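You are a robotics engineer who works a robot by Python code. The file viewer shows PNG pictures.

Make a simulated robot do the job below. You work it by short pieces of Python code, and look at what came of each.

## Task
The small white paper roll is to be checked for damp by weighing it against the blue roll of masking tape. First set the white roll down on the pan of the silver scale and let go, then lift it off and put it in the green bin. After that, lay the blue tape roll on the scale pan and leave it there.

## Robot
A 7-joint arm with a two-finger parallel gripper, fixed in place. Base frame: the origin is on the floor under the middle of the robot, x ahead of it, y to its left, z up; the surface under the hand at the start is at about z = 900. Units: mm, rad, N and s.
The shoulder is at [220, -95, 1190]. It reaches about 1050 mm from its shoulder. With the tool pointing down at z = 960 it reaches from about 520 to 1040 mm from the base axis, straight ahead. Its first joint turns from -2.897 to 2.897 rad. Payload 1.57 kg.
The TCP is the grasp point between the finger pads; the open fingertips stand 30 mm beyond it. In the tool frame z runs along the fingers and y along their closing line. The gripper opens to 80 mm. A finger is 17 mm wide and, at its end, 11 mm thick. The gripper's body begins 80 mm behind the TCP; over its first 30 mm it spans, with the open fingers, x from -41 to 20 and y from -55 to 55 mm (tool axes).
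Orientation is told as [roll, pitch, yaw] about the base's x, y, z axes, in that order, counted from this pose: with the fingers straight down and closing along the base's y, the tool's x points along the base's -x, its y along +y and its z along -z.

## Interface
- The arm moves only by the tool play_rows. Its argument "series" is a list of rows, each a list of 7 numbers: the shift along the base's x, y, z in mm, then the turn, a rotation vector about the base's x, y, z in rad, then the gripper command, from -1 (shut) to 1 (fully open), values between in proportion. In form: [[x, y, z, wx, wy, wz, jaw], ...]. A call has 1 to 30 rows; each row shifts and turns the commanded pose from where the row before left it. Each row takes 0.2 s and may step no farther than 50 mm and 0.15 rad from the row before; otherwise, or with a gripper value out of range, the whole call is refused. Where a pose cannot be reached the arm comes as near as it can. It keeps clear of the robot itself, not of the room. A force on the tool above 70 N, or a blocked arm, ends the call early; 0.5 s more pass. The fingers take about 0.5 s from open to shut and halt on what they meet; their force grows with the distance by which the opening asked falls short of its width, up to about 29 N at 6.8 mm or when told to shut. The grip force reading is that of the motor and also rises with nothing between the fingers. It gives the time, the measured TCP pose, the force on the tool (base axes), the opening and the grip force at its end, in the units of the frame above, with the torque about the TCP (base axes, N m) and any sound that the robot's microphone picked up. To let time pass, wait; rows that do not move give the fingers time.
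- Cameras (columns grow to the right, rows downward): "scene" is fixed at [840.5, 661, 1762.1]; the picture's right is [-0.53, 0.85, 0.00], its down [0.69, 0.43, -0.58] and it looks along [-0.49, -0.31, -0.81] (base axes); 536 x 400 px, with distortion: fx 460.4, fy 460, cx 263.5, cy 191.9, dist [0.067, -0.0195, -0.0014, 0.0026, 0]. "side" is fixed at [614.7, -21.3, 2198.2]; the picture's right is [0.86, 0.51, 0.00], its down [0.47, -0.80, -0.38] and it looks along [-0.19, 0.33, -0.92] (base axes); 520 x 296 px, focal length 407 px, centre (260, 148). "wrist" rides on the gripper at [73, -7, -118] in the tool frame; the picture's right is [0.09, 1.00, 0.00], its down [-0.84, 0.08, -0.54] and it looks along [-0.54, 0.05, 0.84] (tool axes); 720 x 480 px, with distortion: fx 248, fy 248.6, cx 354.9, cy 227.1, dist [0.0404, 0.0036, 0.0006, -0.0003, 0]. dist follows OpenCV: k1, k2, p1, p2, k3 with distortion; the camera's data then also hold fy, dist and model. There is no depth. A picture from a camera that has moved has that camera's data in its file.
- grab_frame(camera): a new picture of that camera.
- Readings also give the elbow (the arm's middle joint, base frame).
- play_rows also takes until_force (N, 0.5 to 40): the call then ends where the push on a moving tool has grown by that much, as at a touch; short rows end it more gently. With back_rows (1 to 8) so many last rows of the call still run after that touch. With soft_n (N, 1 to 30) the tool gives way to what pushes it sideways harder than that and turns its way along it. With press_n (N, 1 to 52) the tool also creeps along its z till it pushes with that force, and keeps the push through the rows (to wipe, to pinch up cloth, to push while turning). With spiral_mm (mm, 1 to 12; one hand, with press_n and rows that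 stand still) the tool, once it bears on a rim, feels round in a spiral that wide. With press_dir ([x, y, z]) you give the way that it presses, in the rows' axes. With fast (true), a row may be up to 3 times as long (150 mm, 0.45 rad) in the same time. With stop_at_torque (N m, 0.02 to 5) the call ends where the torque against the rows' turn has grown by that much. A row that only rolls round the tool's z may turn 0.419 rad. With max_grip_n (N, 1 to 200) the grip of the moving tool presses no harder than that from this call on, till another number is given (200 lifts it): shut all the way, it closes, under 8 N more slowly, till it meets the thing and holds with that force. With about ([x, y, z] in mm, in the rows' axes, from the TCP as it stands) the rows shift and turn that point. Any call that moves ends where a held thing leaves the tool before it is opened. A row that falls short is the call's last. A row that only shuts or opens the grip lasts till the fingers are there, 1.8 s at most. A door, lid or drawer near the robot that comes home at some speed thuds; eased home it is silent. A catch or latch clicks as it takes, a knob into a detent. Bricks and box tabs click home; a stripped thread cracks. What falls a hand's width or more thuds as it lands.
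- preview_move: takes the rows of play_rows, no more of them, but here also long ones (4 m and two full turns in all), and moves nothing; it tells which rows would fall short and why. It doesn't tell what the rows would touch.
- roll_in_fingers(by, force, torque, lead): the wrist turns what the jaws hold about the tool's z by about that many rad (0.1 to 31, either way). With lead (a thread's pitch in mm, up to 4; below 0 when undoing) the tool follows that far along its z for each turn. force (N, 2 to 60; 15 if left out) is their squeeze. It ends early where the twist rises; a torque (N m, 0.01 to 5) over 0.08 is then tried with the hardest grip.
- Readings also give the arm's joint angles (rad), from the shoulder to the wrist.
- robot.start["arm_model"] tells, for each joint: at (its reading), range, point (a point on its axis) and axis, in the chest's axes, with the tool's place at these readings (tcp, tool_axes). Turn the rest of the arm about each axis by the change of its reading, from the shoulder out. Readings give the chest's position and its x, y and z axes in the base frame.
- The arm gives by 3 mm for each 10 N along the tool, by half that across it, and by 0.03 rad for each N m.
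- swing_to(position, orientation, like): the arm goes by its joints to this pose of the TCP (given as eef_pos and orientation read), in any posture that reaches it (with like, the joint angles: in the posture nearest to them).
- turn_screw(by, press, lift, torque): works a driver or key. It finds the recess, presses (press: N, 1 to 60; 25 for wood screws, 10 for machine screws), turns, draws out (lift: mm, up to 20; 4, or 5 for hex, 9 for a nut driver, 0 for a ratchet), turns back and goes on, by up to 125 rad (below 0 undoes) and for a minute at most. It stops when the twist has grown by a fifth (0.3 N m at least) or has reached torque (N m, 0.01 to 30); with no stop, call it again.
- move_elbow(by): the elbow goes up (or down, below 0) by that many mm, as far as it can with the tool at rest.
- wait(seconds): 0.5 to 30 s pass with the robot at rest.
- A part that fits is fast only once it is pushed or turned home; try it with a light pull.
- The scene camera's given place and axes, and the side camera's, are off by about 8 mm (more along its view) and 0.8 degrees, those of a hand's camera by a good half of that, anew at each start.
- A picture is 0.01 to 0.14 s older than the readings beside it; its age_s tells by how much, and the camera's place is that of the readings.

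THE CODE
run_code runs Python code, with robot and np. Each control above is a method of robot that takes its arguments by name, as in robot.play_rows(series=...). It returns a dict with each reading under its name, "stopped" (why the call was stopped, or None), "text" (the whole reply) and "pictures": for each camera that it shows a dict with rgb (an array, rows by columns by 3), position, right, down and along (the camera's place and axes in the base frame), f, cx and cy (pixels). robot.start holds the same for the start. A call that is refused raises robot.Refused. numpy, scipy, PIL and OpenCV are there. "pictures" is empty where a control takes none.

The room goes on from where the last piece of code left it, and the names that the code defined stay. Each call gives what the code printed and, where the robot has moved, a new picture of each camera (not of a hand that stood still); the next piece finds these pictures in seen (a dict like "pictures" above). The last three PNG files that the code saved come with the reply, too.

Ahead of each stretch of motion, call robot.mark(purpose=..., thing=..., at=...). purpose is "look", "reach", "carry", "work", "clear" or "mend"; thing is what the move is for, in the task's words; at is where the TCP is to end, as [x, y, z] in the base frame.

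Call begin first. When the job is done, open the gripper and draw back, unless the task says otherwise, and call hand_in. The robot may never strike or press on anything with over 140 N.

Request:
begin()

```text
The code runs in /workdir/runs/start0.
t: 0.0
eef_pos: [340.2, 309.1, 1166.9]
orientation: [0.0, -0.001, -0.001]
force: [0.0, 0.9, 0.0]
torque: [0.0, 0.01, 0.01]
width: 80.1
grip_force: 0.1
joint angles: [-1.272, 0.145, 0.014, 2.138, -0.271, 1.002, 1.019]
elbow: [250.5, 2.5, 1614.9]
chest position: [221.2, -0.3, 1189.9]
chest axes: [[1.0, 0.0, -0.0007], [0.0, 1.0, -0.0001], [0.0007, 0.0001, 1.0]]
at 0 s; pictures: scene, wrist, side
```

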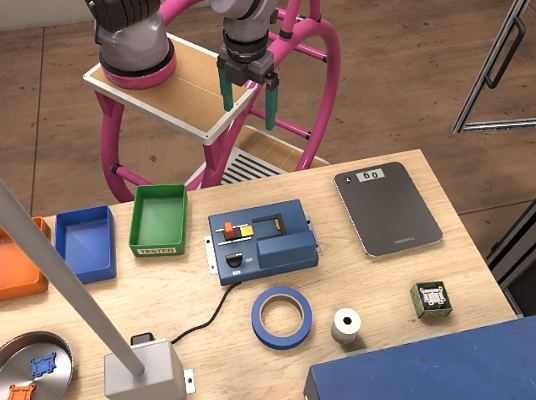

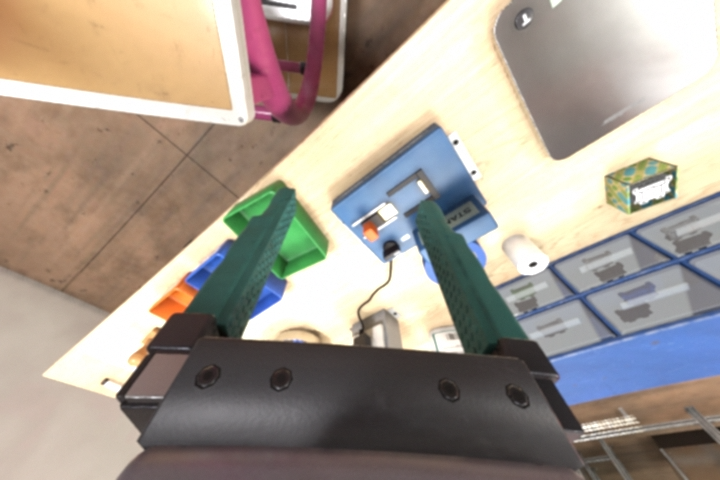

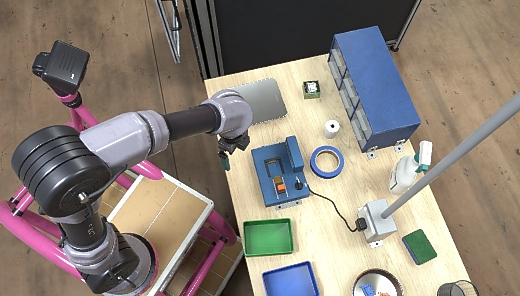

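```python
import cv2
from PIL import Image
P=robot.start['pictures']
for k,v in P.items():
    print(k,{a:b for a,b in v.items() if a!='rgb'})
print({k:v for k,v in robot.start.items() if k not in('pictures',)})
def crop(p,x0,y0,x1,y1,s,name):
    im=Image.fromarray(p['rgb'].astype(np.uint8)).crop((x0,y0,x1,y1)).resize(((x1-x0)*s,(y1-y0)*s),Image.BICUBIC); im.save(name)
crop(P['scene'],230,140,490,400,4,'a.png')
crop(P['side'],220,60,400,270,5,'b.png')
crop(P['wrist'],400,0,720,320,3,'c.png')
```

```text
scene {'position': array([ 840.5,  661. , 1762.1]), 'right': array([-0.5323,  0.8466,  0.    ]), 'down': array([ 0.687 ,  0.432 , -0.5843]), 'along': array([-0.4946, -0.311 , -0.8116]), 'f': 460.4, 'cx': 263.5, 'cy': 191.9, 'fy': 460.0, 'dist': array([ 0.067 , -0.0195, -0.0014,  0.0026,  0.    ]), 'model': 'radial', 'age_s': 0.101}
wrist {'position': array([ 267.1,  301.8, 1284.7]), 'right': array([-9.250e-02,  9.957e-01, -2.000e-04]), 'down': array([0.838 , 0.078 , 0.5401]), 'along': array([ 0.5378,  0.0498, -0.8416]), 'f': 248.0, 'cx': 354.9, 'cy': 227.1, 'fy': 248.6, 'dist': array([ 0.0404,  0.0036,  0.0006, -0.0003,  0.    ]), 'model': 'radial', 'age_s': 0.101}
side {'position': array([ 614.7,  -21.3, 2198.2]), 'right': array([0.8599, 0.5105, 0.    ]), 'down': array([ 0.4721, -0.7951, -0.3807]), 'along': array([-0.1943,  0.3273, -0.9247]), 'f': 406.6, 'cx': 260.0, 'cy': 148.0, 'age_s': 0.087}
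{'stopped': None, 'text': 't: 0.0\neef_pos: [340.2, 309.1, 1166.9]\norientation: [0.0, -0.001, -0.001]\nforce: [0.0, 0.9, 0.0]\ntorque: [0.0, 0.01, 0.01]\nwidth: 80.1\ngrip_force: 0.1\njoint angles: [-1.272, 0.145, 0.014, 2.138, -0.271, 1.002, 1.019]\nelbow: [250.5, 2.5, 1614.9]\nchest position: [221.2, -0.3, 1189.9]\nchest axes: [[1.0, 0.0, -0.0007], [0.0, 1.0, -0.0001], [0.0007, 0.0001, 1.0]]', 't': 0.0, 'eef_pos': [340.2, 309.1, 1166.9], 'orientation': [0.0, -0.001, -0.001], 'force': [0.0, 0.9, 0.0], 'torque': [0.0, 0.01, 0.01], 'width': 80.1, 'grip_force': 0.1, 'joint angles': [-1.272, 0.145, 0.014, 2.138, -0.271, 1.002, 1.019], 'elbow': [250.5, 2.5, 1614.9], 'chest position': [221.2, -0.3, 1189.9], 'chest axes': [[1.0, 0.0, -0.0007], [0.0, 1.0, -0.0001], [0.0007, 0.0001, 1.0]], 'arm_model': {'at': [-1.27165, 0.14539, 0.01344, 2.13838, -0.26983, 1.00182, 1.01927], 'range': [[-2.86234, 2.86234], [-1.46608, 2.05949], [-2.56563, 2.56563], [0.03491, 2.56563], [-2.86234, 2.86234], [-2.86234, 2.86234], [-3.00197, 3.00197]], 'point': [[-0.7, -95.2, -149.4], [-0.8, -95.2, 0.6], [4.7, -77.2, 129.6], [28.7, 3.4, 424.8], [62.5, 118.4, 374.9], [118.2, 308.7, 203.5], [118.2, 308.8, 133.5]], 'axis': [[0.0007, 0.0001, -1.0], [-0.9556, 0.2947, -0.0006], [0.042, 0.1382, 0.9895], [-0.9594, 0.282, 0.0013], [0.2125, 0.7263, -0.6537], [-0.7372, 0.4539, -0.5005], [0.0007, 0.0003, -1.0]], 'slides': [False, False, False, False, False, False, False], 'tcp': [118.3, 308.8, -21.5], 'tool_axes': [[-1.0, 0.0, -0.0007], [0.0, 1.0, 0.0003], [0.0007, 0.0003, -1.0]]}}
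at 0 s; pictures: a.png, b.png, c.png
```

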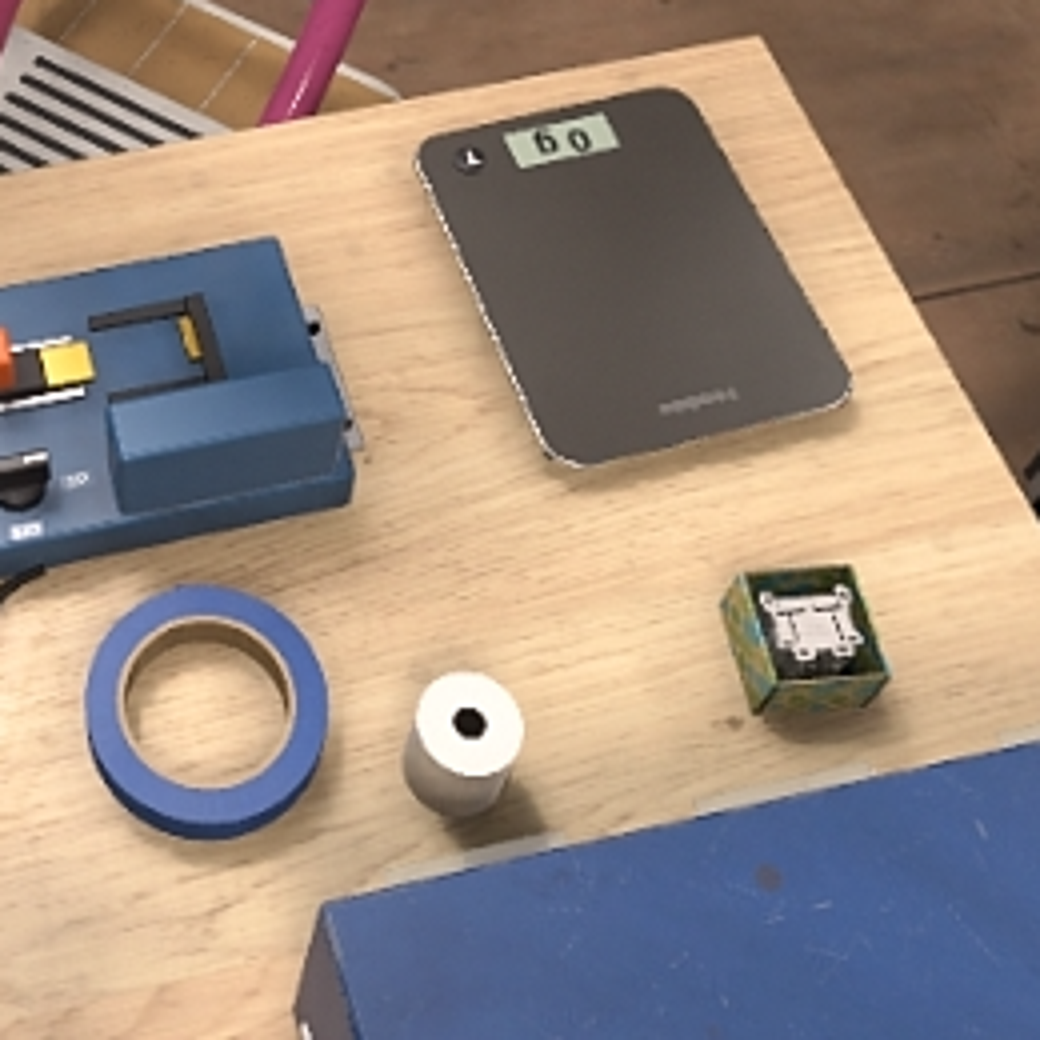

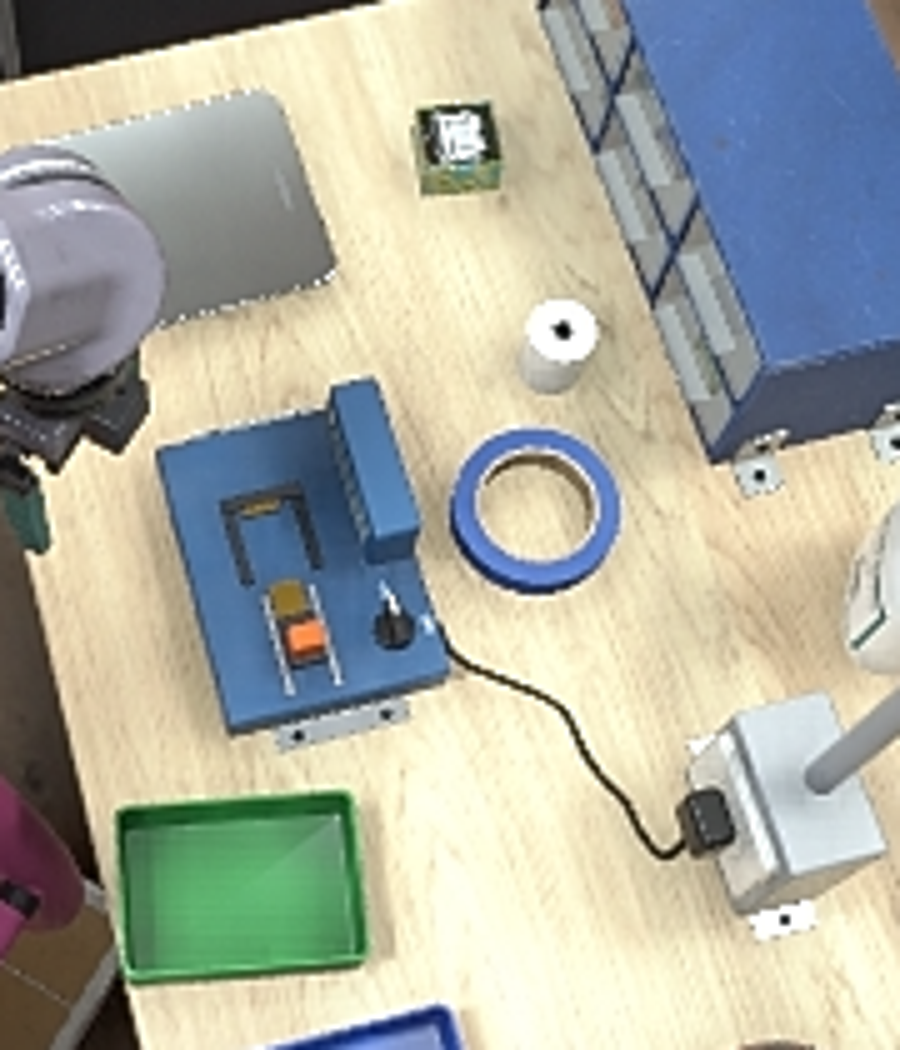

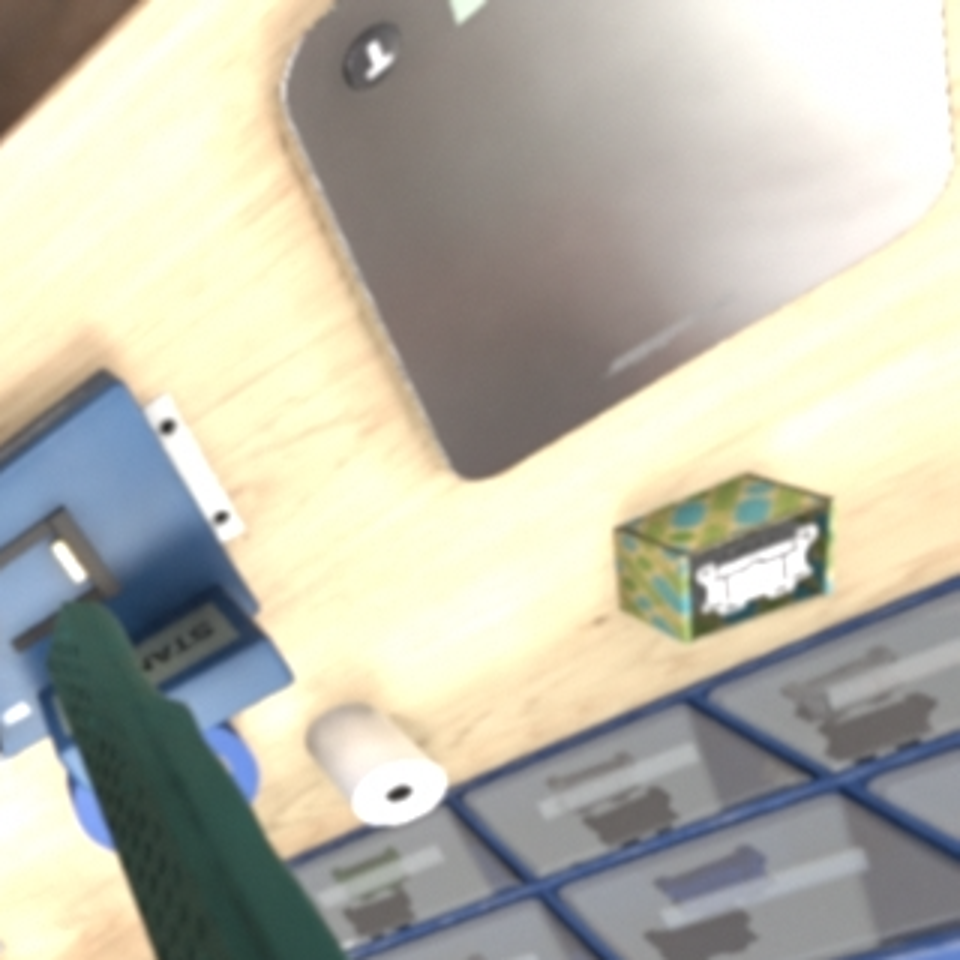

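```python
def KD(p):
    K=np.array([[p['f'],0,p['cx']],[0,p.get('fy',p['f']),p['cy']],[0,0,1.]])
    return K,np.array(p.get('dist',np.zeros(5)),float)
def Rm(p): return np.array([p['right'],p['down'],p['along']],float)
def ray(p,u,v):
    K,D=KD(p)
    x=cv2.undistortPointsIter(np.array([[[u,v]]],float),K,D,None,None,(3,100,1e-9))[0,0]
    d=Rm(p).T@np.array([x[0],x[1],1]); return np.array(p['position'],float),d/np.linalg.norm(d)
def onz(p,u,v,z):
    o,d=ray(p,u,v); return o+d*(z-o[2])/d[2]
def proj(p,X):
    X=np.atleast_2d(np.array(X,float)); K,D=KD(p)
    Y=(X-p['position'])@Rm(p).T
    return cv2.projectPoints(Y,np.zeros(3),np.zeros(3),K,D)[0][:,0]
def tri(*obs):
    A=np.zeros((3,3));b=np.zeros(3);rs=[]
    for p,u,v in obs:
        o,d=ray(p,u,v);M=np.eye(3)-np.outer(d,d);A+=M;b+=M@o;rs.append((o,M))
    X=np.linalg.solve(A,b); return X.round(1),[round(float(np.linalg.norm(M@(X-o))),1) for o,M in rs]
S,W,D=P['scene'],P['wrist'],P['side']
a=lambda x,y:(S,230+(x+.5)/4-.5,140+(y+.5)/4-.5)
b=lambda x,y:(D,220+(x+.5)/5-.5,60+(y+.5)/5-.5)
c=lambda x,y:(W,400+(x+.5)/3-.5,(y+.5)/3-.5)
print('roll top',tri(a(469,722),b(563,329),c(399,793)),tri(a(469,722),b(563,329)),tri(a(469,722),c(399,793)))
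print('tare',tri(a(469,160),c(372,56)))
print('tape top',tri(a(207,704),b(536,503)))
print('tester corner',tri(a(274,238),b(158,452),c(108,375)))
print('screw',tri(a(314,327),c(168,427)))
print('knot',tri(a(735,722),c(600,622)))
print('cab corner',tri(a(326,904),b(765,367)))
print('table corner',tri(a(760,37),(D,205,80)))
print('box corner',tri(a(850,566),b(415,108),c(832,498)), tri(a(779,682),b(501,165),c(690,642)))
crop(S,100,160,230,280,7,'a.png')
crop(D,225,200,325,280,8,'b.png')
crop(W,200,150,360,320,6,'c.png')
```

```text
roll top (array([517.2, 622.1, 959.6]), [8.8, 9.7, 2.9]) (array([513.7, 624. , 947.4]), [8.4, 8.4]) (array([515.4, 625.7, 963.4]), [4.1, 4.1])
tare (array([209.4, 481.5, 931.1]), [4.5, 4.5])
tape top (array([555.5, 515.1, 910.2]), [6.6, 6.6])
tester corner (array([320.5, 413.1, 932.8]), [9.8, 9.5, 1.9])
screw (array([342.8, 457.5, 916. ]), [3.8, 3.8])
knot (array([427.6, 727.7, 909.2]), [5.3, 5.3])
cab corner (array([ 642.7,  614.4, 1042.4]), [6.4, 6.4])
table corner (array([ 17.3, 578.3, 901.1]), [12.4, 12.4])
box corner (array([345.8, 737. , 942.6]), [10.9, 11.9, 3.6]) (array([419.4, 728.3, 942.8]), [12.2, 13.6, 3.8])
at 0 s; pictures: a.png, b.png, c.png
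```

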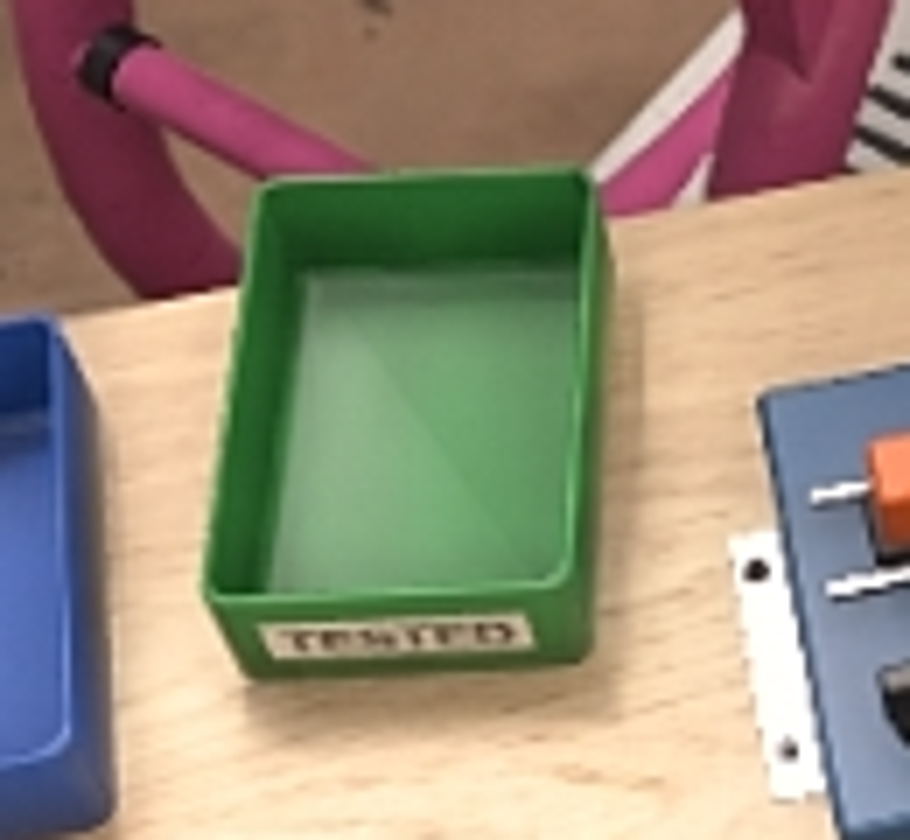

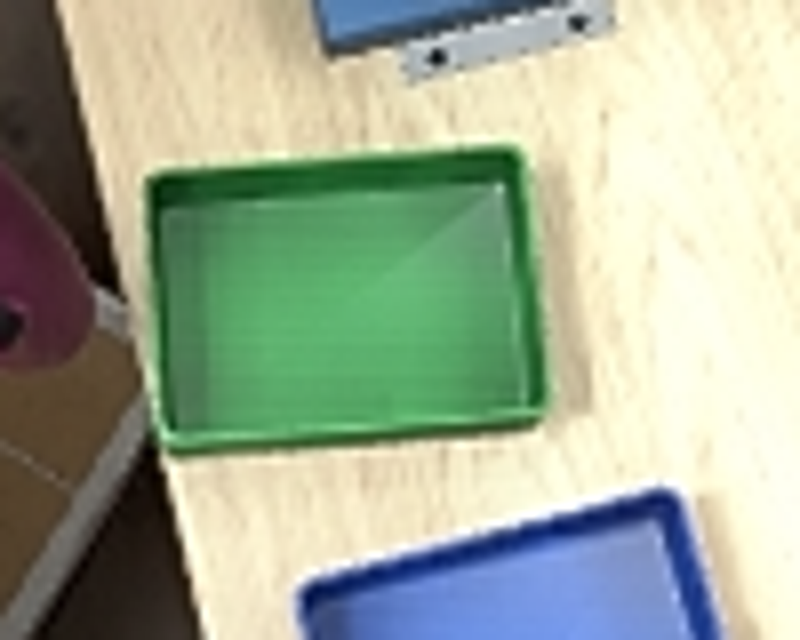

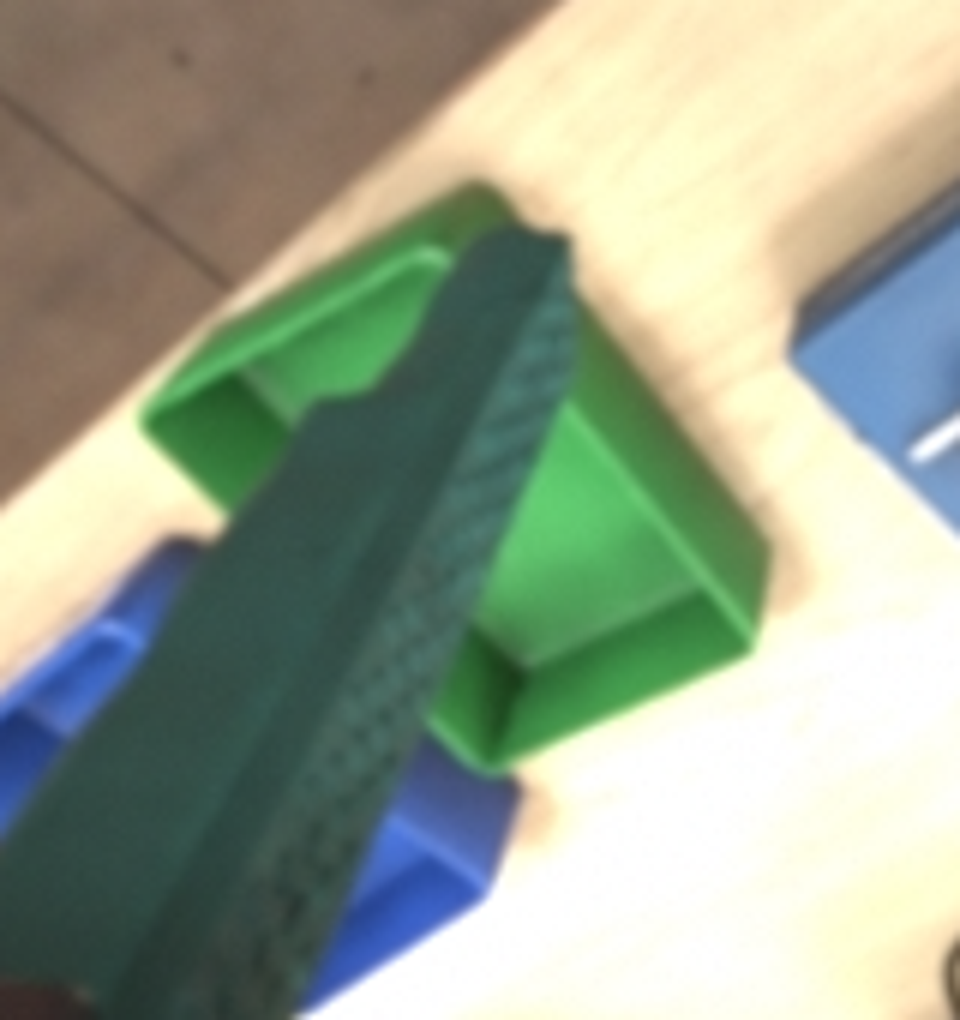

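```python
crop(S,200,20,310,140,8,'a.png')
crop(D,195,80,275,180,10,'b.png')
crop(S,180,180,340,400,5,'c.png')
for s in(-1,1):
    X=[340.2,309.1+s*45.5,1136.9]
    print(proj(S,X),proj(D,X),proj(W,X))
```

```text
[[226.69863091 113.09844227]] [[227.34088874 165.2743225 ]] [[286.0103314  193.87789625]]
[[267.2690769  131.86294351]] [[244.4961544  139.41930967]] [[423.45632988 205.44690461]]
at 0 s; pictures: a.png, b.png, c.png
```

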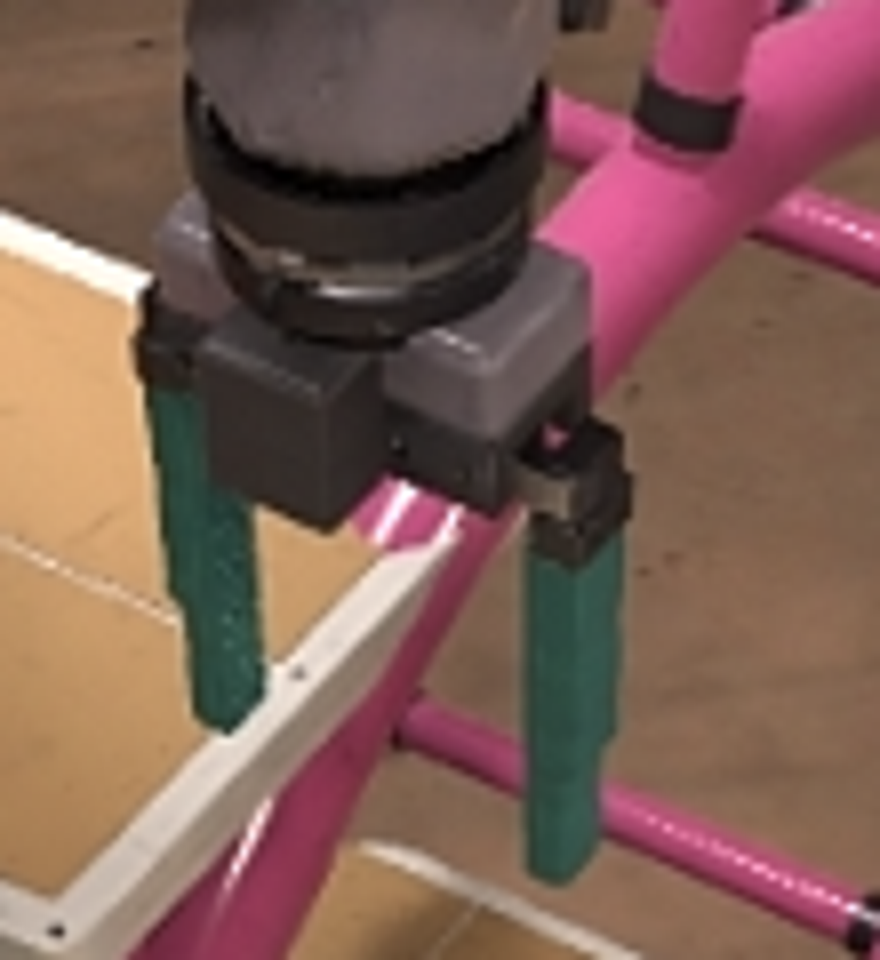

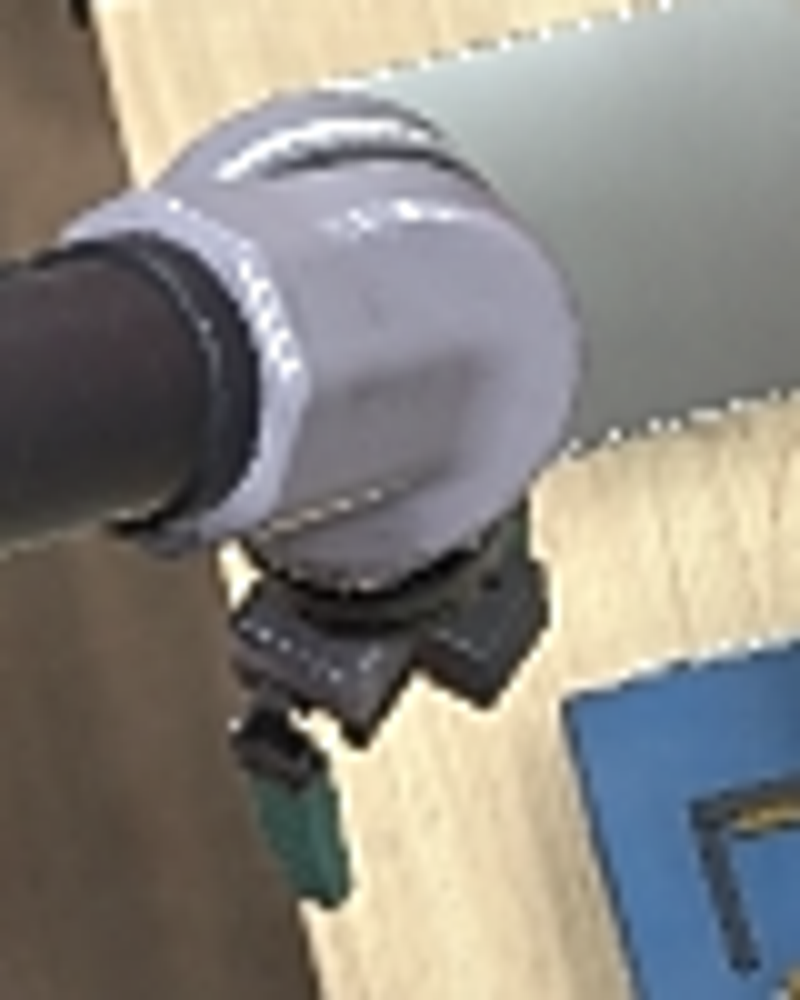

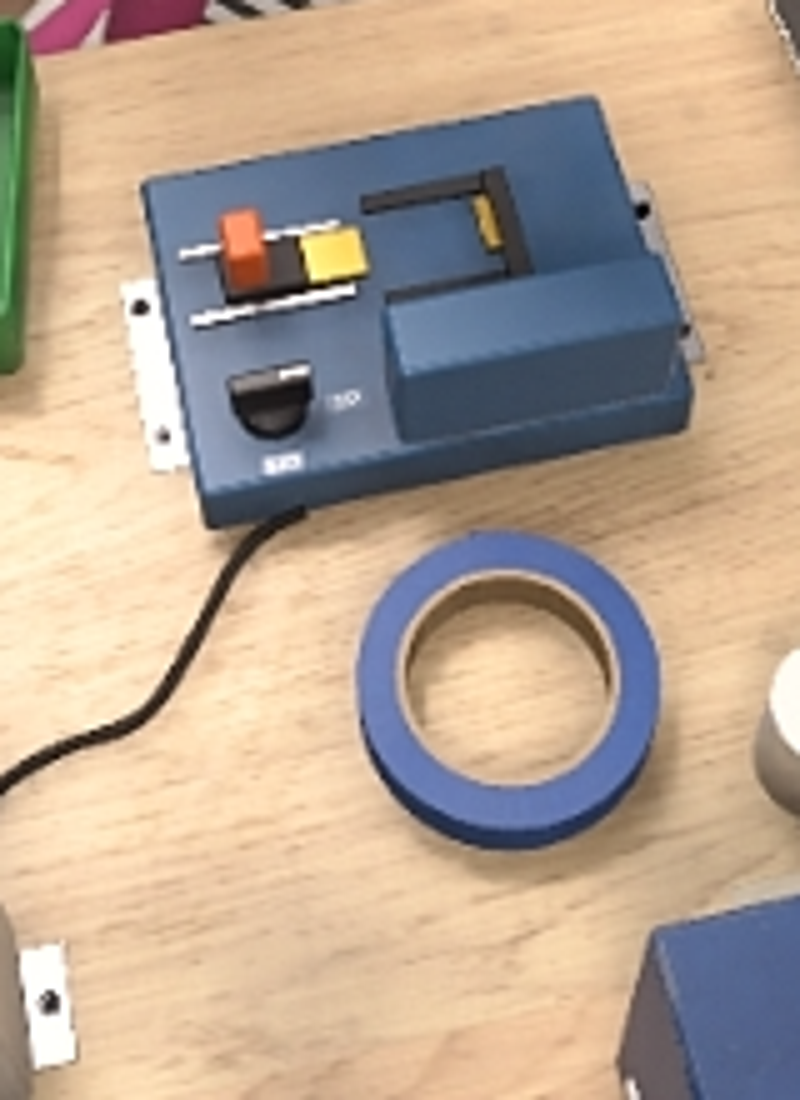

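```python
from scipy.optimize import least_squares
from scipy.spatial.transform import Rotation as Rot
def mk(n,x0,y0,s): return lambda x,y:(n,x0+(x+.5)/s-.5,y0+(y+.5)/s-.5)
a=mk('S',230,140,4);b=mk('D',220,60,5);c=mk('W0',400,0,3)
a2=mk('S',100,160,7);b2=mk('D',225,200,8);c2=mk('W0',200,150,6)
a3=mk('S',200,20,8);b3=mk('D',195,80,10);a4=mk('S',180,180,5)
pts={
'roll':[a(469,722),b(563,329),c(399,793)],
'tare':[a(469,160),c(372,56)],
'tape':[a4(508,677),b(536,503)],
'tc1':[a4(596,97),b(158,452),c(108,375)],
'tc2':[a4(142,185),b(229,720),c2(790,355)],
'tc3':[a4(203,490),b(449,662)],
'scr1':[a4(643,210),c(168,427)],
'scr2':[a4(686,330),c(221,517)],
'scr3':[a4(140,306),b(298,736)],
'scr4':[a4(163,435),b(387,714)],
'knot':[a(735,722),c(600,622)],
'cab':[a(326,904),b(765,367)],
'tab':[a(760,37),('D',205,80)],
'bin1':[a2(260,182),b2(165,442),c2(142,418)],
'bin2':[a2(590,170),b2(148,178),c2(435,250)],
'bin3':[a2(572,585),b2(525,147),c2(752,648)],
'bin4':[a2(207,600),b2(547,415),c2(490,772)],
'disp1':[a4(682,318),b(374,378),c(292,678)],
'disp2':[a4(405,373),b(418,523)],
'lampscr':[a4(49,1001),('D',360.5,209.3)][:1],
}
pts={k:v for k,v in pts.items() if len(v)>1}
known=[(np.array([340.2,263.6,1136.9]),[a3(228,703),b3(322,885)]),(np.array([340.2,354.6,1136.9]),[a3(562,860)])]
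zk={'knot':(900,2),'tab':(900,2)}
cams={'S':S,'D':D,'W0':W}
def adj(p,x):
    q=dict(p);R=Rot.from_rotvec(x[3:]).as_matrix()@Rm(p)
    q['position']=np.array(p['position'])+Rm(p).T@x[:3]; q['right'],q['down'],q['along']=R; return q
def bundle():
    names=list(pts)
    X0=np.array([tri(*[(cams[n],u,v) for n,u,v in pts[k]])[0] for k in names])
    def C(x): return {n:adj(p,x[{'S':0,'D':6,'W':12}[n[0]]:][:6]) for n,p in cams.items()}
    def f(x):
        cc=C(x);r=[];X=x[18:].reshape(-1,3)
        for k,Xk in zip(names,X):
            for n,u,v in pts[k]: r+=list((proj(cc[n],Xk)[0]-[u,v])/0.6)
            if k in zk: r.append((Xk[2]-zk[k][0])/zk[k][1])
        for Xk,ob in known:
            for n,u,v in ob: r+=list((proj(cc[n],Xk)[0]-[u,v])/1.0)
        r+=list(x[:18]/np.array([6,6,10,.01,.01,.01]*2+[3,3,5,.006,.006,.006]))
        return np.array(r)
    s=least_squares(f,np.r_[np.zeros(18),X0.ravel()],x_scale='jac',loss='soft_l1')
    cc=C(s.x);X=dict(zip(names,s.x[18:].reshape(-1,3)))
    print(s.x[:18].reshape(3,6).round(4))
    for k in names: print(k,X[k].round(1),[round(float(np.linalg.norm(proj(cc[n],X[k])[0]-[u,v])),1) for n,u,v in pts[k]])
    for Xk,ob in known: print([(proj(cc[n],Xk)[0]-[u,v]).round(1) for n,u,v in ob])
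    return s.x[:18],cc,X
np.set_printoptions(suppress=True)
cal,cc,X=bundle()
for s in(-1,1):
  for dx in (-8.5,8.5):
    for w in (40,51): print(s,dx,w,proj(cc['W0'],[340.2+dx,309.1+s*w,1136.9]).round(1),proj(W,[340.2+dx,309.1+s*w,1136.9]).round(1))
crop(W,260,170,460,250,6,'a.png')
```

```text
[[-2.878   1.7206  8.4501  0.0079  0.0015  0.001 ]
 [ 0.7477 -0.257  -4.2333 -0.0074 -0.0011  0.0009]
 [ 0.6668 -2.0358 -3.1414 -0.0022  0.0035  0.0033]]
roll [518.  626.9 956.5] [0.0, 0.2, 0.1]
tare [206.4 483.4 917.3] [1.4, 0.2]
tape [559.7 518.7 920.1] [0.1, 0.2]
tc1 [319.3 416.4 924.8] [1.1, 0.9, 0.6]
tc2 [460.2 279.7 927.7] [0.8, 0.9, 0.1]
tc3 [563.6 384.3 935.1] [0.3, 0.7]
scr1 [343.9 458.6 902.3] [0.2, 0.1]
scr2 [386.4 501.4 901.8] [0.3, 0.2]
scr3 [498.7 301.7 901.5] [0.0, 0.1]
scr4 [541.6 344.7 900.5] [0.0, 0.1]
knot [428.7 729.  900.9] [0.2, 0.2]
cab [ 646.2  616.3 1054.1] [0.0, 0.0]
tab [ 19.9 583.  899.6] [0.2, 0.4]
bin1 [487.4 109.9 943.5] [0.8, 0.2, 0.5]
bin2 [429.5 192.1 945.2] [0.1, 0.2, 0.1]
bin3 [549.1 276.6 945. ] [1.1, 0.4, 1.5]
bin4 [606.9 193.8 944.5] [0.2, 0.6, 0.2]
disp1 [430.1 514.1 990.9] [0.3, 0.4, 0.0]
disp2 [504.4 438.7 990.2] [0.1, 0.2]
[array([0.5, 0.2]), array([-0.1,  0.2])]
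[array([-0.2, -0.5])]
-1 -8.5 40 [[295.3 186.8]] [[294.  182.4]]
-1 -8.5 51 [[278.  185.2]] [[276.3 180.8]]
-1 8.5 40 [[296.2 209.9]] [[295.1 206.2]]
-1 8.5 51 [[279.9 208.5]] [[278.4 204.8]]
1 -8.5 40 [[417.1 197.6]] [[418.3 193.1]]
1 -8.5 51 [[433.5 199. ]] [[435.  194.5]]
1 8.5 40 [[411.5 219.6]] [[412.5 215.8]]
1 8.5 51 [[427.  220.9]] [[428.4 217.1]]
at 0 s; pictures: a.png
```

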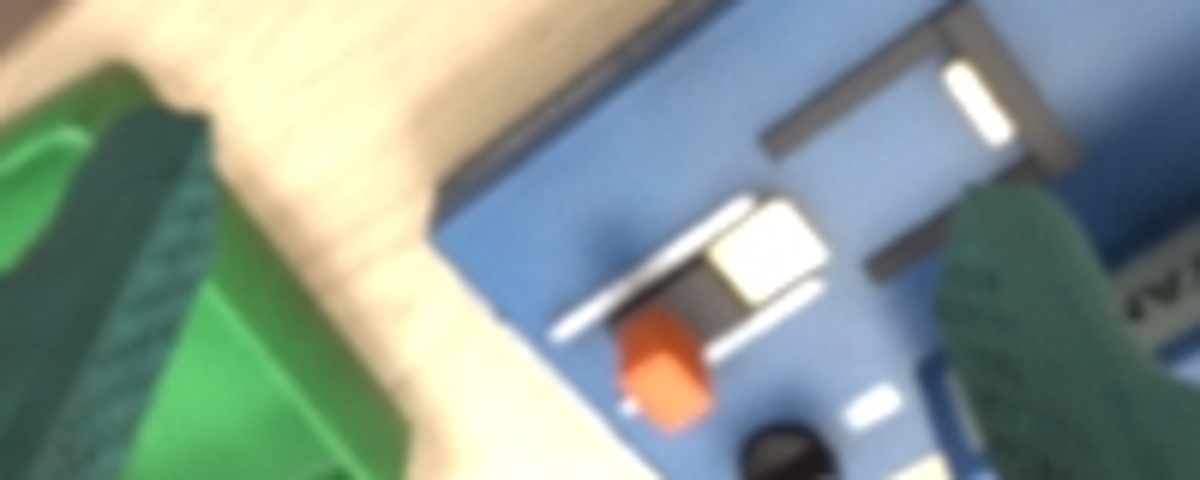

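```python
def adj(p,x):
    q=dict(p);R=Rot.from_rotvec(x[3:]).as_matrix()@Rm(p)   # rotation in camera frame
    q['position']=np.array(p['position'])+Rm(p).T@x[:3]; q['right'],q['down'],q['along']=R; return q
Sc=cc['S']
def z_(o,z): return onz(cc[o[0]],o[1],o[2],z)
for q in [(410,140),(682,82),(862,400),(562,474)]: print('scale',z_(a(*q),917).round(1))
sc=np.mean([z_(a(*q),917) for q in [(410,140),(682,82),(862,400),(562,474)]],0);print(sc)
print('disp',z_(a(561,142),917))
print('roll d',np.linalg.norm(z_(a(416,722),957)-z_(a(523,722),957)))
print('tape D',np.linalg.norm(z_(a4(357,677),921)-z_(a4(660,677),921)),np.linalg.norm(z_(a4(405,680),921)-z_(a4(612,680),921)))
def Rtool(o): return Rot.from_euler('xyz',o)
state={'r':robot.start}
def cur(): return np.array(state['r']['eef_pos'],float),Rtool(state['r']['orientation'])
def path(way,yaw=None,jaw=1,jaw0=None,vmax=40,wmax=0.12,nmin=3,blend=35,rot_span=(0,1),jaw_span=(0,1)):
    p0,R0=cur(); Wp=[p0]+[np.array(w,float) for w in way]
    P_=[Wp[0]]
    for i in range(1,len(Wp)-1):
        A,B,C=Wp[i-1:i+2]; la,lc=np.linalg.norm(A-B),np.linalg.norm(C-B)
        s=B+(A-B)/la*min(blend,la*.5); e=B+(C-B)/lc*min(blend,lc*.5)
        for t in np.linspace(0,1,12): P_.append((1-t)**2*s+2*t*(1-t)*B+t*t*e)
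    P_.append(Wp[-1]);P_=np.array(P_)
    L=np.r_[0,np.cumsum(np.linalg.norm(np.diff(P_,axis=0),axis=1))]
    rv=(Rot.from_euler('z',yaw)*R0.inv()).as_rotvec() if yaw is not None else np.zeros(3)
    for n in range(nmin,31):
        t=(np.arange(n)+.5)/n; v=np.minimum(1,np.minimum(t,1-t)/.25); s=np.r_[0,np.cumsum(v)]/v.sum()
        sr=np.clip((s-rot_span[0])/(rot_span[1]-rot_span[0]),0,1)
        if np.diff(s).max()*L[-1]<=vmax and np.diff(sr).max()*np.linalg.norm(rv)<=wmax: break
    Q=np.array([np.interp(s*L[-1],L,P_[:,k]) for k in range(3)]).T
    j0=jaw if jaw0 is None else jaw0
    sj=np.clip((s-jaw_span[0])/(jaw_span[1]-jaw_span[0]),0,1)
    return [[*map(float,Q[i+1]-Q[i]),*map(float,rv*(sr[i+1]-sr[i])),float(j0+(jaw-j0)*sj[i+1])] for i in range(n)]
def play(rows,**k):
    r=robot.play_rows(series=rows,**k); state['r']=r; print(r['text']); return r
J=lambda w:w/40-1
y=np.radians(45)
seq=[[518,627,1040],[518,627,950],[518,627,1020],[245,590,1020],[245,590,967],[245,590,1090],[518,193,1090],[518,193,953],[518,193,1070],[593,486,1050],[593,486,934],[593,486,1060],[280,560,1060],[280,560,950]]
p=cur()[0];rows=[]
for i,q in enumerate(seq):
    rows.append([*(np.array(q)-p),0,0,y if i==0 else 0,1]);p=np.array(q,float)
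print(robot.preview_move(series=[[float(v) for v in r] for r in rows])['text'])
```

```text
scale [213.7 446.6 917. ]
scale [ 92.5 559.9 917. ]
scale [241.3 719.  917. ]
scale [362.  608.4 917. ]
[227.40445802 583.46874032 917.        ]
disp [169.59025877 519.57012448 917.        ]
roll d 46.86117162426773
tape D 112.47862893358051 76.78922131714073
every row is in reach
at 0 s; pictures: scene, wrist, side
```

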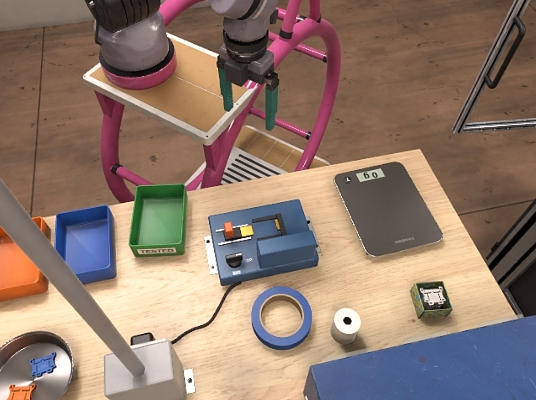

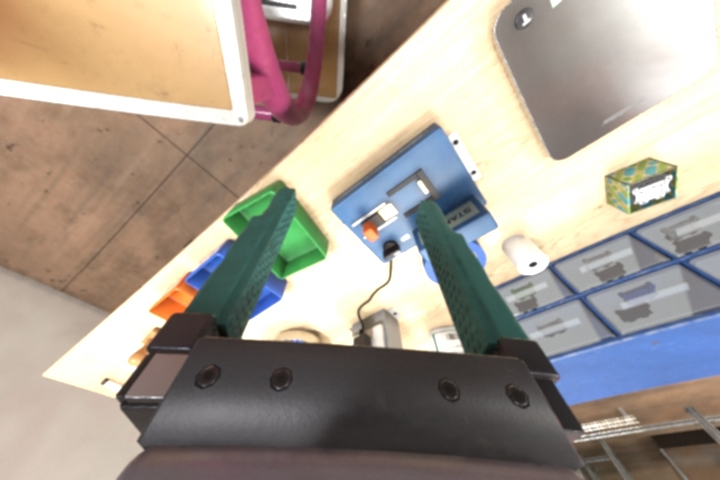

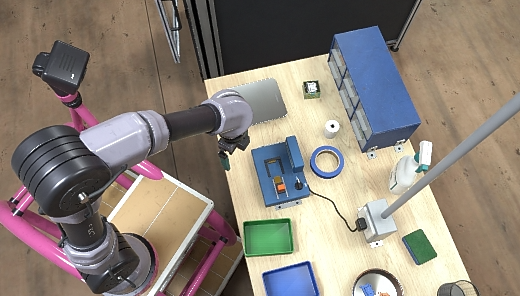

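```python
robot.mark(purpose='reach',thing='small white paper roll',at=[518,627,950])
rows=path([[512,617,1100],[518,627,1020]],yaw=np.radians(45),jaw=1,blend=70,rot_span=(0,.85))
print(len(rows))
r=play(rows)
```

```text
15
t: 4.2
eef_pos: [517.0, 626.2, 1021.9]
orientation: [-0.003, -0.001, 0.783]
force: [-0.1, -0.3, -0.2]
torque: [-0.04, -0.02, -0.01]
width: 80.1
grip_force: 0.1
joint angles: [-1.133, 1.105, 0.126, 0.841, -0.529, 1.422, 0.045]
elbow: [388.6, 272.8, 1348.9]
joints allow a turn about the tool's z of: [3.491, -3.142]
chest position: [221.5, 0.2, 1189.6]
chest axes: [[1.0, 0.0, -0.0008], [0.0, 1.0, -0.001], [0.0008, 0.001, 1.0]]
at 4 s; pictures: scene, wrist, side
```

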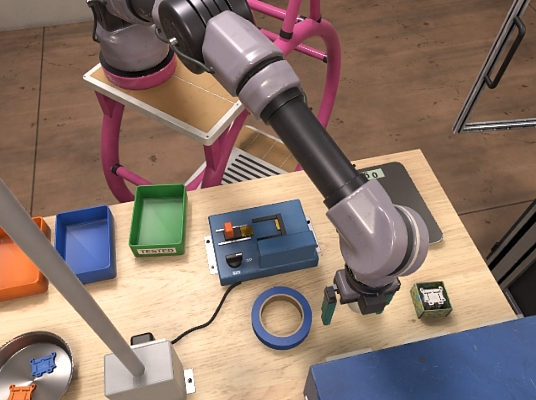

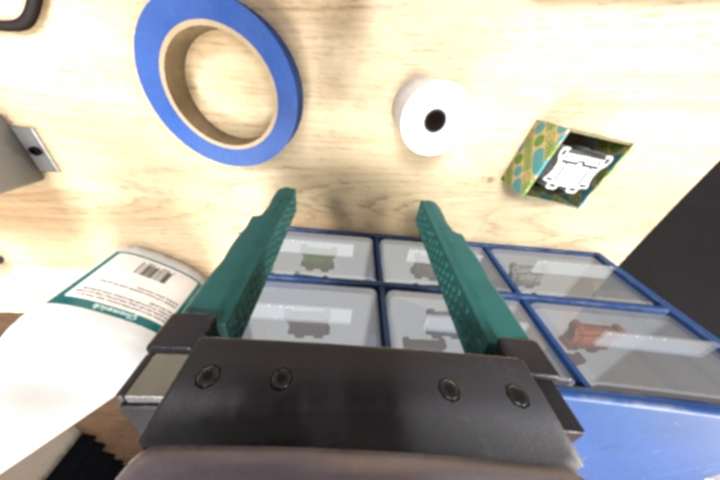

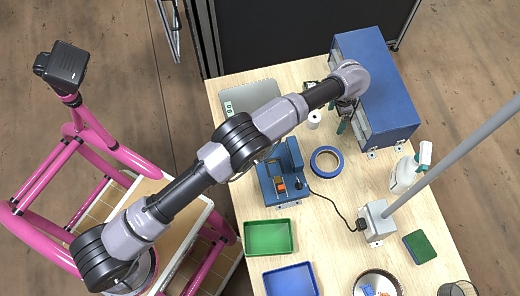

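```python
W1=seen['wrist'];D1=seen['side'];S1=seen['scene']
g=robot.grab_frame(camera='wrist')['pictures']['wrist']
print(np.abs(g['rgb'].astype(int)-W1['rgb']).mean())
crop(g,340,40,660,240,4,'a.png')
crop(D1,270,60,390,190,7,'b.png')
crop(W1,0,0,330,220,4,'c.png')
W1c=adj(W1,cal[12:])
print(onz(W1c,435,121,957),onz(W1c,490,179,900))
```

```text
3.2560204475308643
[448.41780914 627.70591664 957.        ] [427.4657981  729.22325357 900.        ]
at 4 s; pictures: a.png, b.png, c.png
```

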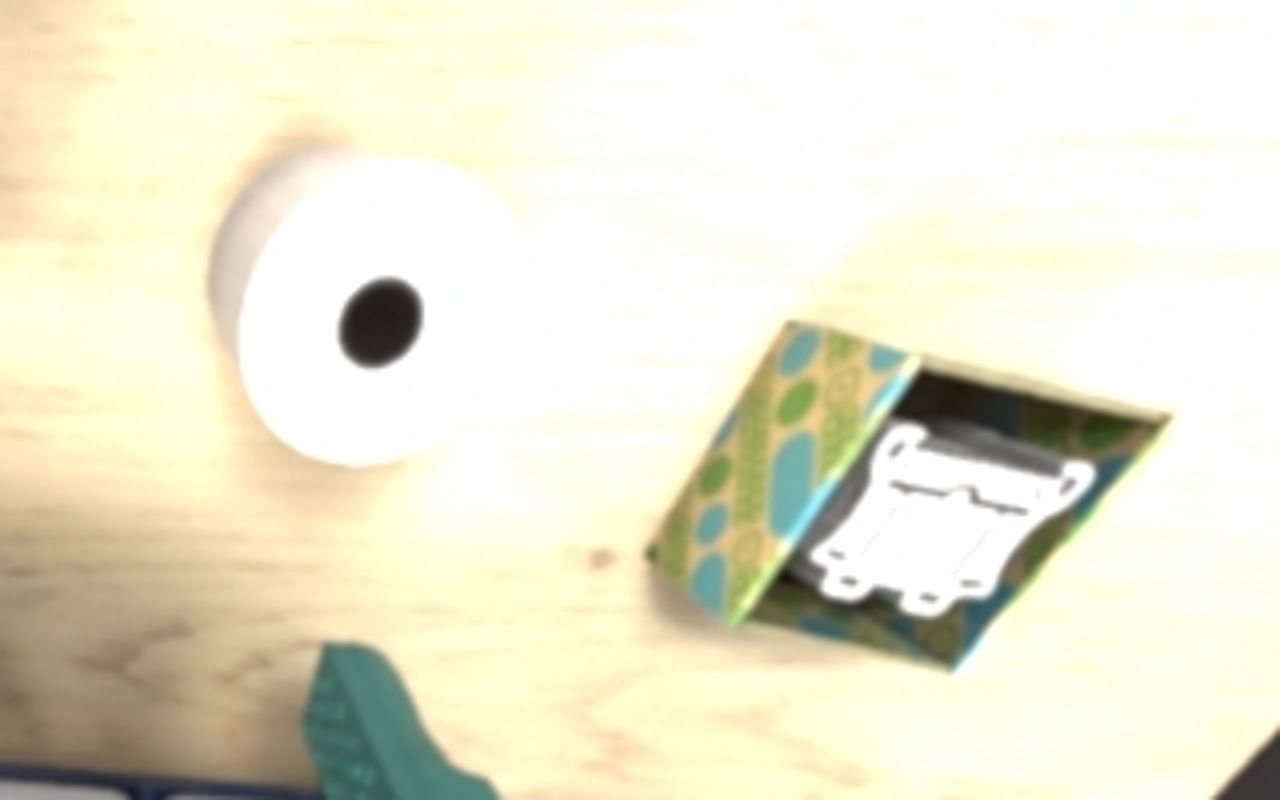

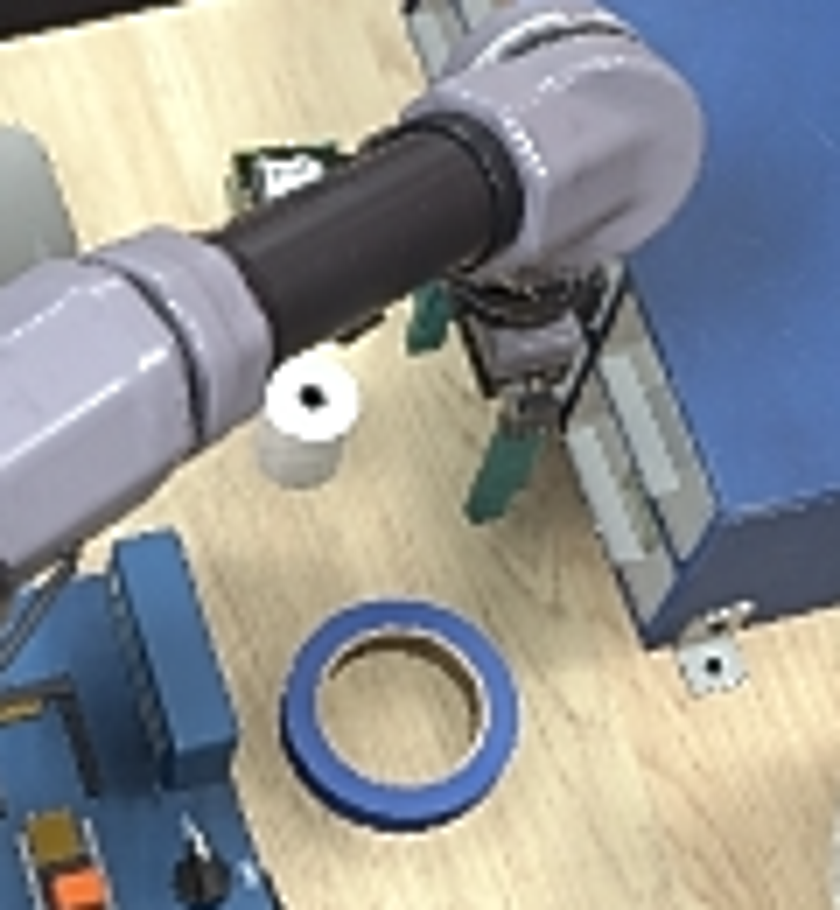

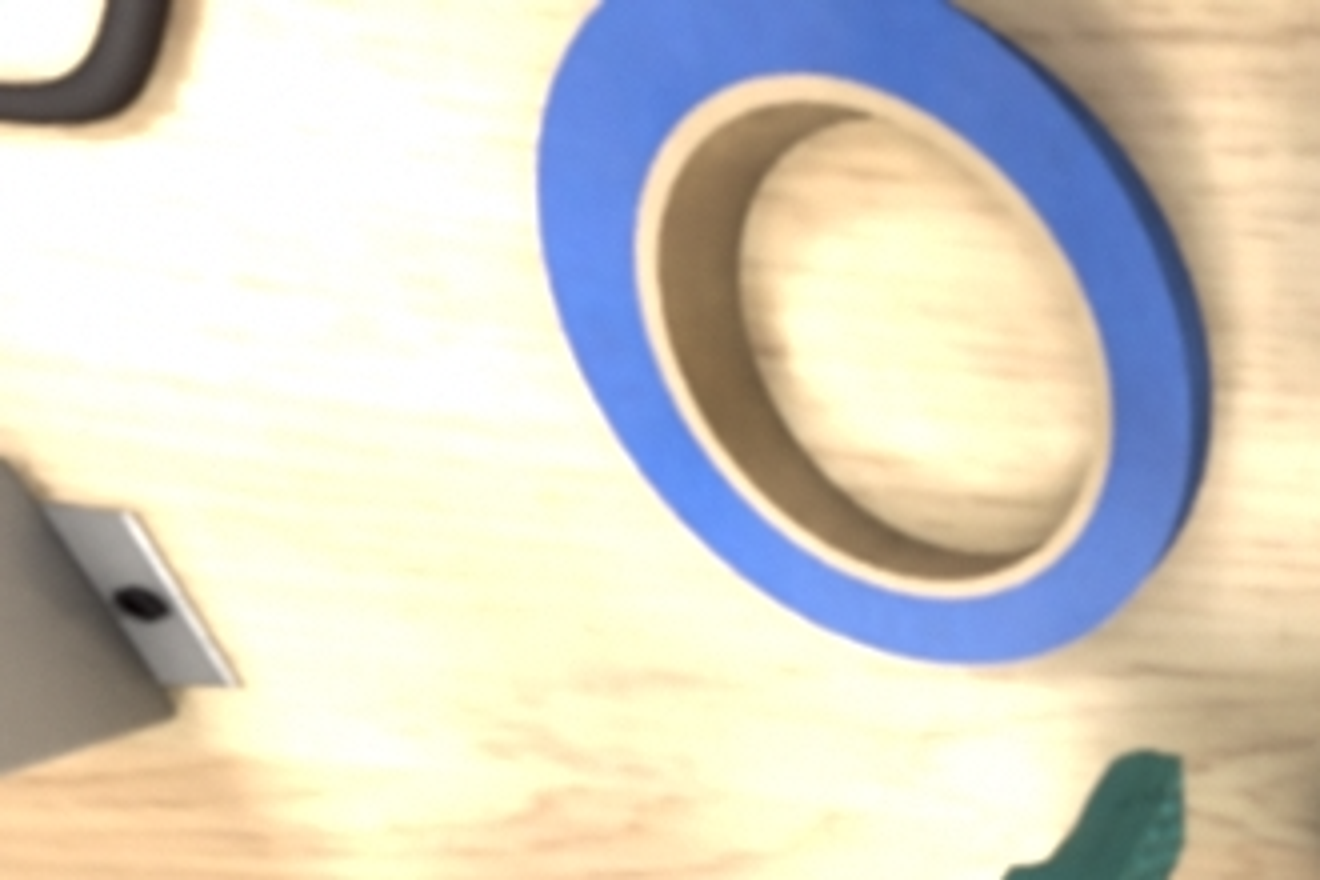

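```python
cams['W1']=g
d=mk('W1',340,40,4);e=mk('D',270,60,7);h=mk('W1',0,0,4)
pts['roll2']=[d(381,322),e(311,396)]
pts['knot'].append(d(600,558))
pts['lampscr']=[a4(49,1001),h(141,603)]
cal,cc,X=bundle()
def circ(Q):
    Q=np.array(Q)[:,:2];A=np.c_[2*Q,np.ones(len(Q))];s=np.linalg.lstsq(A,(Q**2).sum(1),rcond=None)[0]
    R=np.sqrt(s[2]+s[:2]@s[:2]);return s[:2].round(1),round(2*R,1),np.abs(np.linalg.norm(Q-s[:2],axis=1)-R).max().round(1)
outer=[(537,180),(600,3),(598,400),(760,590),(975,663),(1150,570),(1192,410),(1100,150)]
inner=[(658,260),(805,100),(945,580),(700,410),(800,520),(690,160)]
innerb=[(740,270),(790,145),(800,455),(900,535),(985,553),(860,118)]
for z in (920,924,928): print(z,circ([z_(h(*q),z) for q in outer]),circ([z_(h(*q),z) for q in inner]))
print(circ([z_(h(*q),900) for q in innerb]))
print('roll top',circ([z_(d(*q),957) for q in [(239,345),(355,465),(275,432),(290,210),(400,157),(450,435)]]))
print('roll bottom',circ([z_(d(*q),900) for q in [(210,275),(228,215),(270,168),(320,148),(222,335)]]))
```

```text
[[-3.4715  0.6296 11.0374  0.0087  0.0011  0.    ]
 [ 0.6861 -0.3686 -0.7733 -0.0071 -0.0012  0.0006]
 [ 0.1911 -2.1176 -2.0526 -0.0016  0.0026  0.0039]]
roll [517.7 625.8 956.9] [0.1, 0.2, 0.1]
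tare [207.2 482.6 917.5] [1.2, 0.2]
tape [559.4 517.8 921. ] [0.1, 0.2]
tc1 [319.7 415.8 925.3] [1.2, 1.0, 0.7]
tc2 [460.1 279.8 928.5] [0.7, 0.9, 0.1]
tc3 [563.2 383.9 936. ] [0.3, 0.7]
scr1 [344.2 457.9 902.7] [0.1, 0.1]
scr2 [386.6 500.7 902.3] [0.3, 0.2]
scr3 [498.5 301.6 902.4] [0.0, 0.1]
scr4 [541.3 344.4 901.4] [0.0, 0.1]
knot [428.7 727.8 901.2] [0.2, 0.1, 0.1]
cab [ 645.7  615.1 1054.7] [0.0, 0.0]
tab [ 20.9 582.5 899.6] [0.2, 0.4]
bin1 [487.2 110.6 944.3] [0.9, 0.2, 0.6]
bin2 [429.5 192.6 946.1] [0.2, 0.2, 0.1]
bin3 [548.6 276.5 945.7] [1.1, 0.4, 1.4]
bin4 [606.2 194.2 945.4] [0.1, 0.7, 0.3]
disp1 [430.  513.3 991.2] [0.3, 0.3, 0.1]
disp2 [504.1 438.1 990.9] [0.1, 0.2]
roll2 [447.7 630.4 946.5] [0.0, 0.1]
lampscr [737.6 438.  902.8] [0.2, 0.1]
[array([0.5, 0.1]), array([-0.2,  0.2])]
[array([-0.1, -0.5])]
920 (array([561.1, 516.6]), np.float64(114.7), np.float64(0.3)) (array([561. , 516.6]), np.float64(77.6), np.float64(0.7))
924 (array([559.4, 517.6]), np.float64(112.6), np.float64(0.3)) (array([559.3, 517.6]), np.float64(76.2), np.float64(0.7))
928 (array([557.7, 518.6]), np.float64(110.5), np.float64(0.3)) (array([557.7, 518.6]), np.float64(74.8), np.float64(0.6))
(array([560.3, 517.5]), np.float64(76.8), np.float64(1.0))
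roll top (array([449. , 627.3]), np.float64(48.1), np.float64(0.3))
roll bottom (array([448.3, 627.1]), np.float64(45.4), np.float64(0.0))
at 4 s; pictures: none, as the robot has not moved
```

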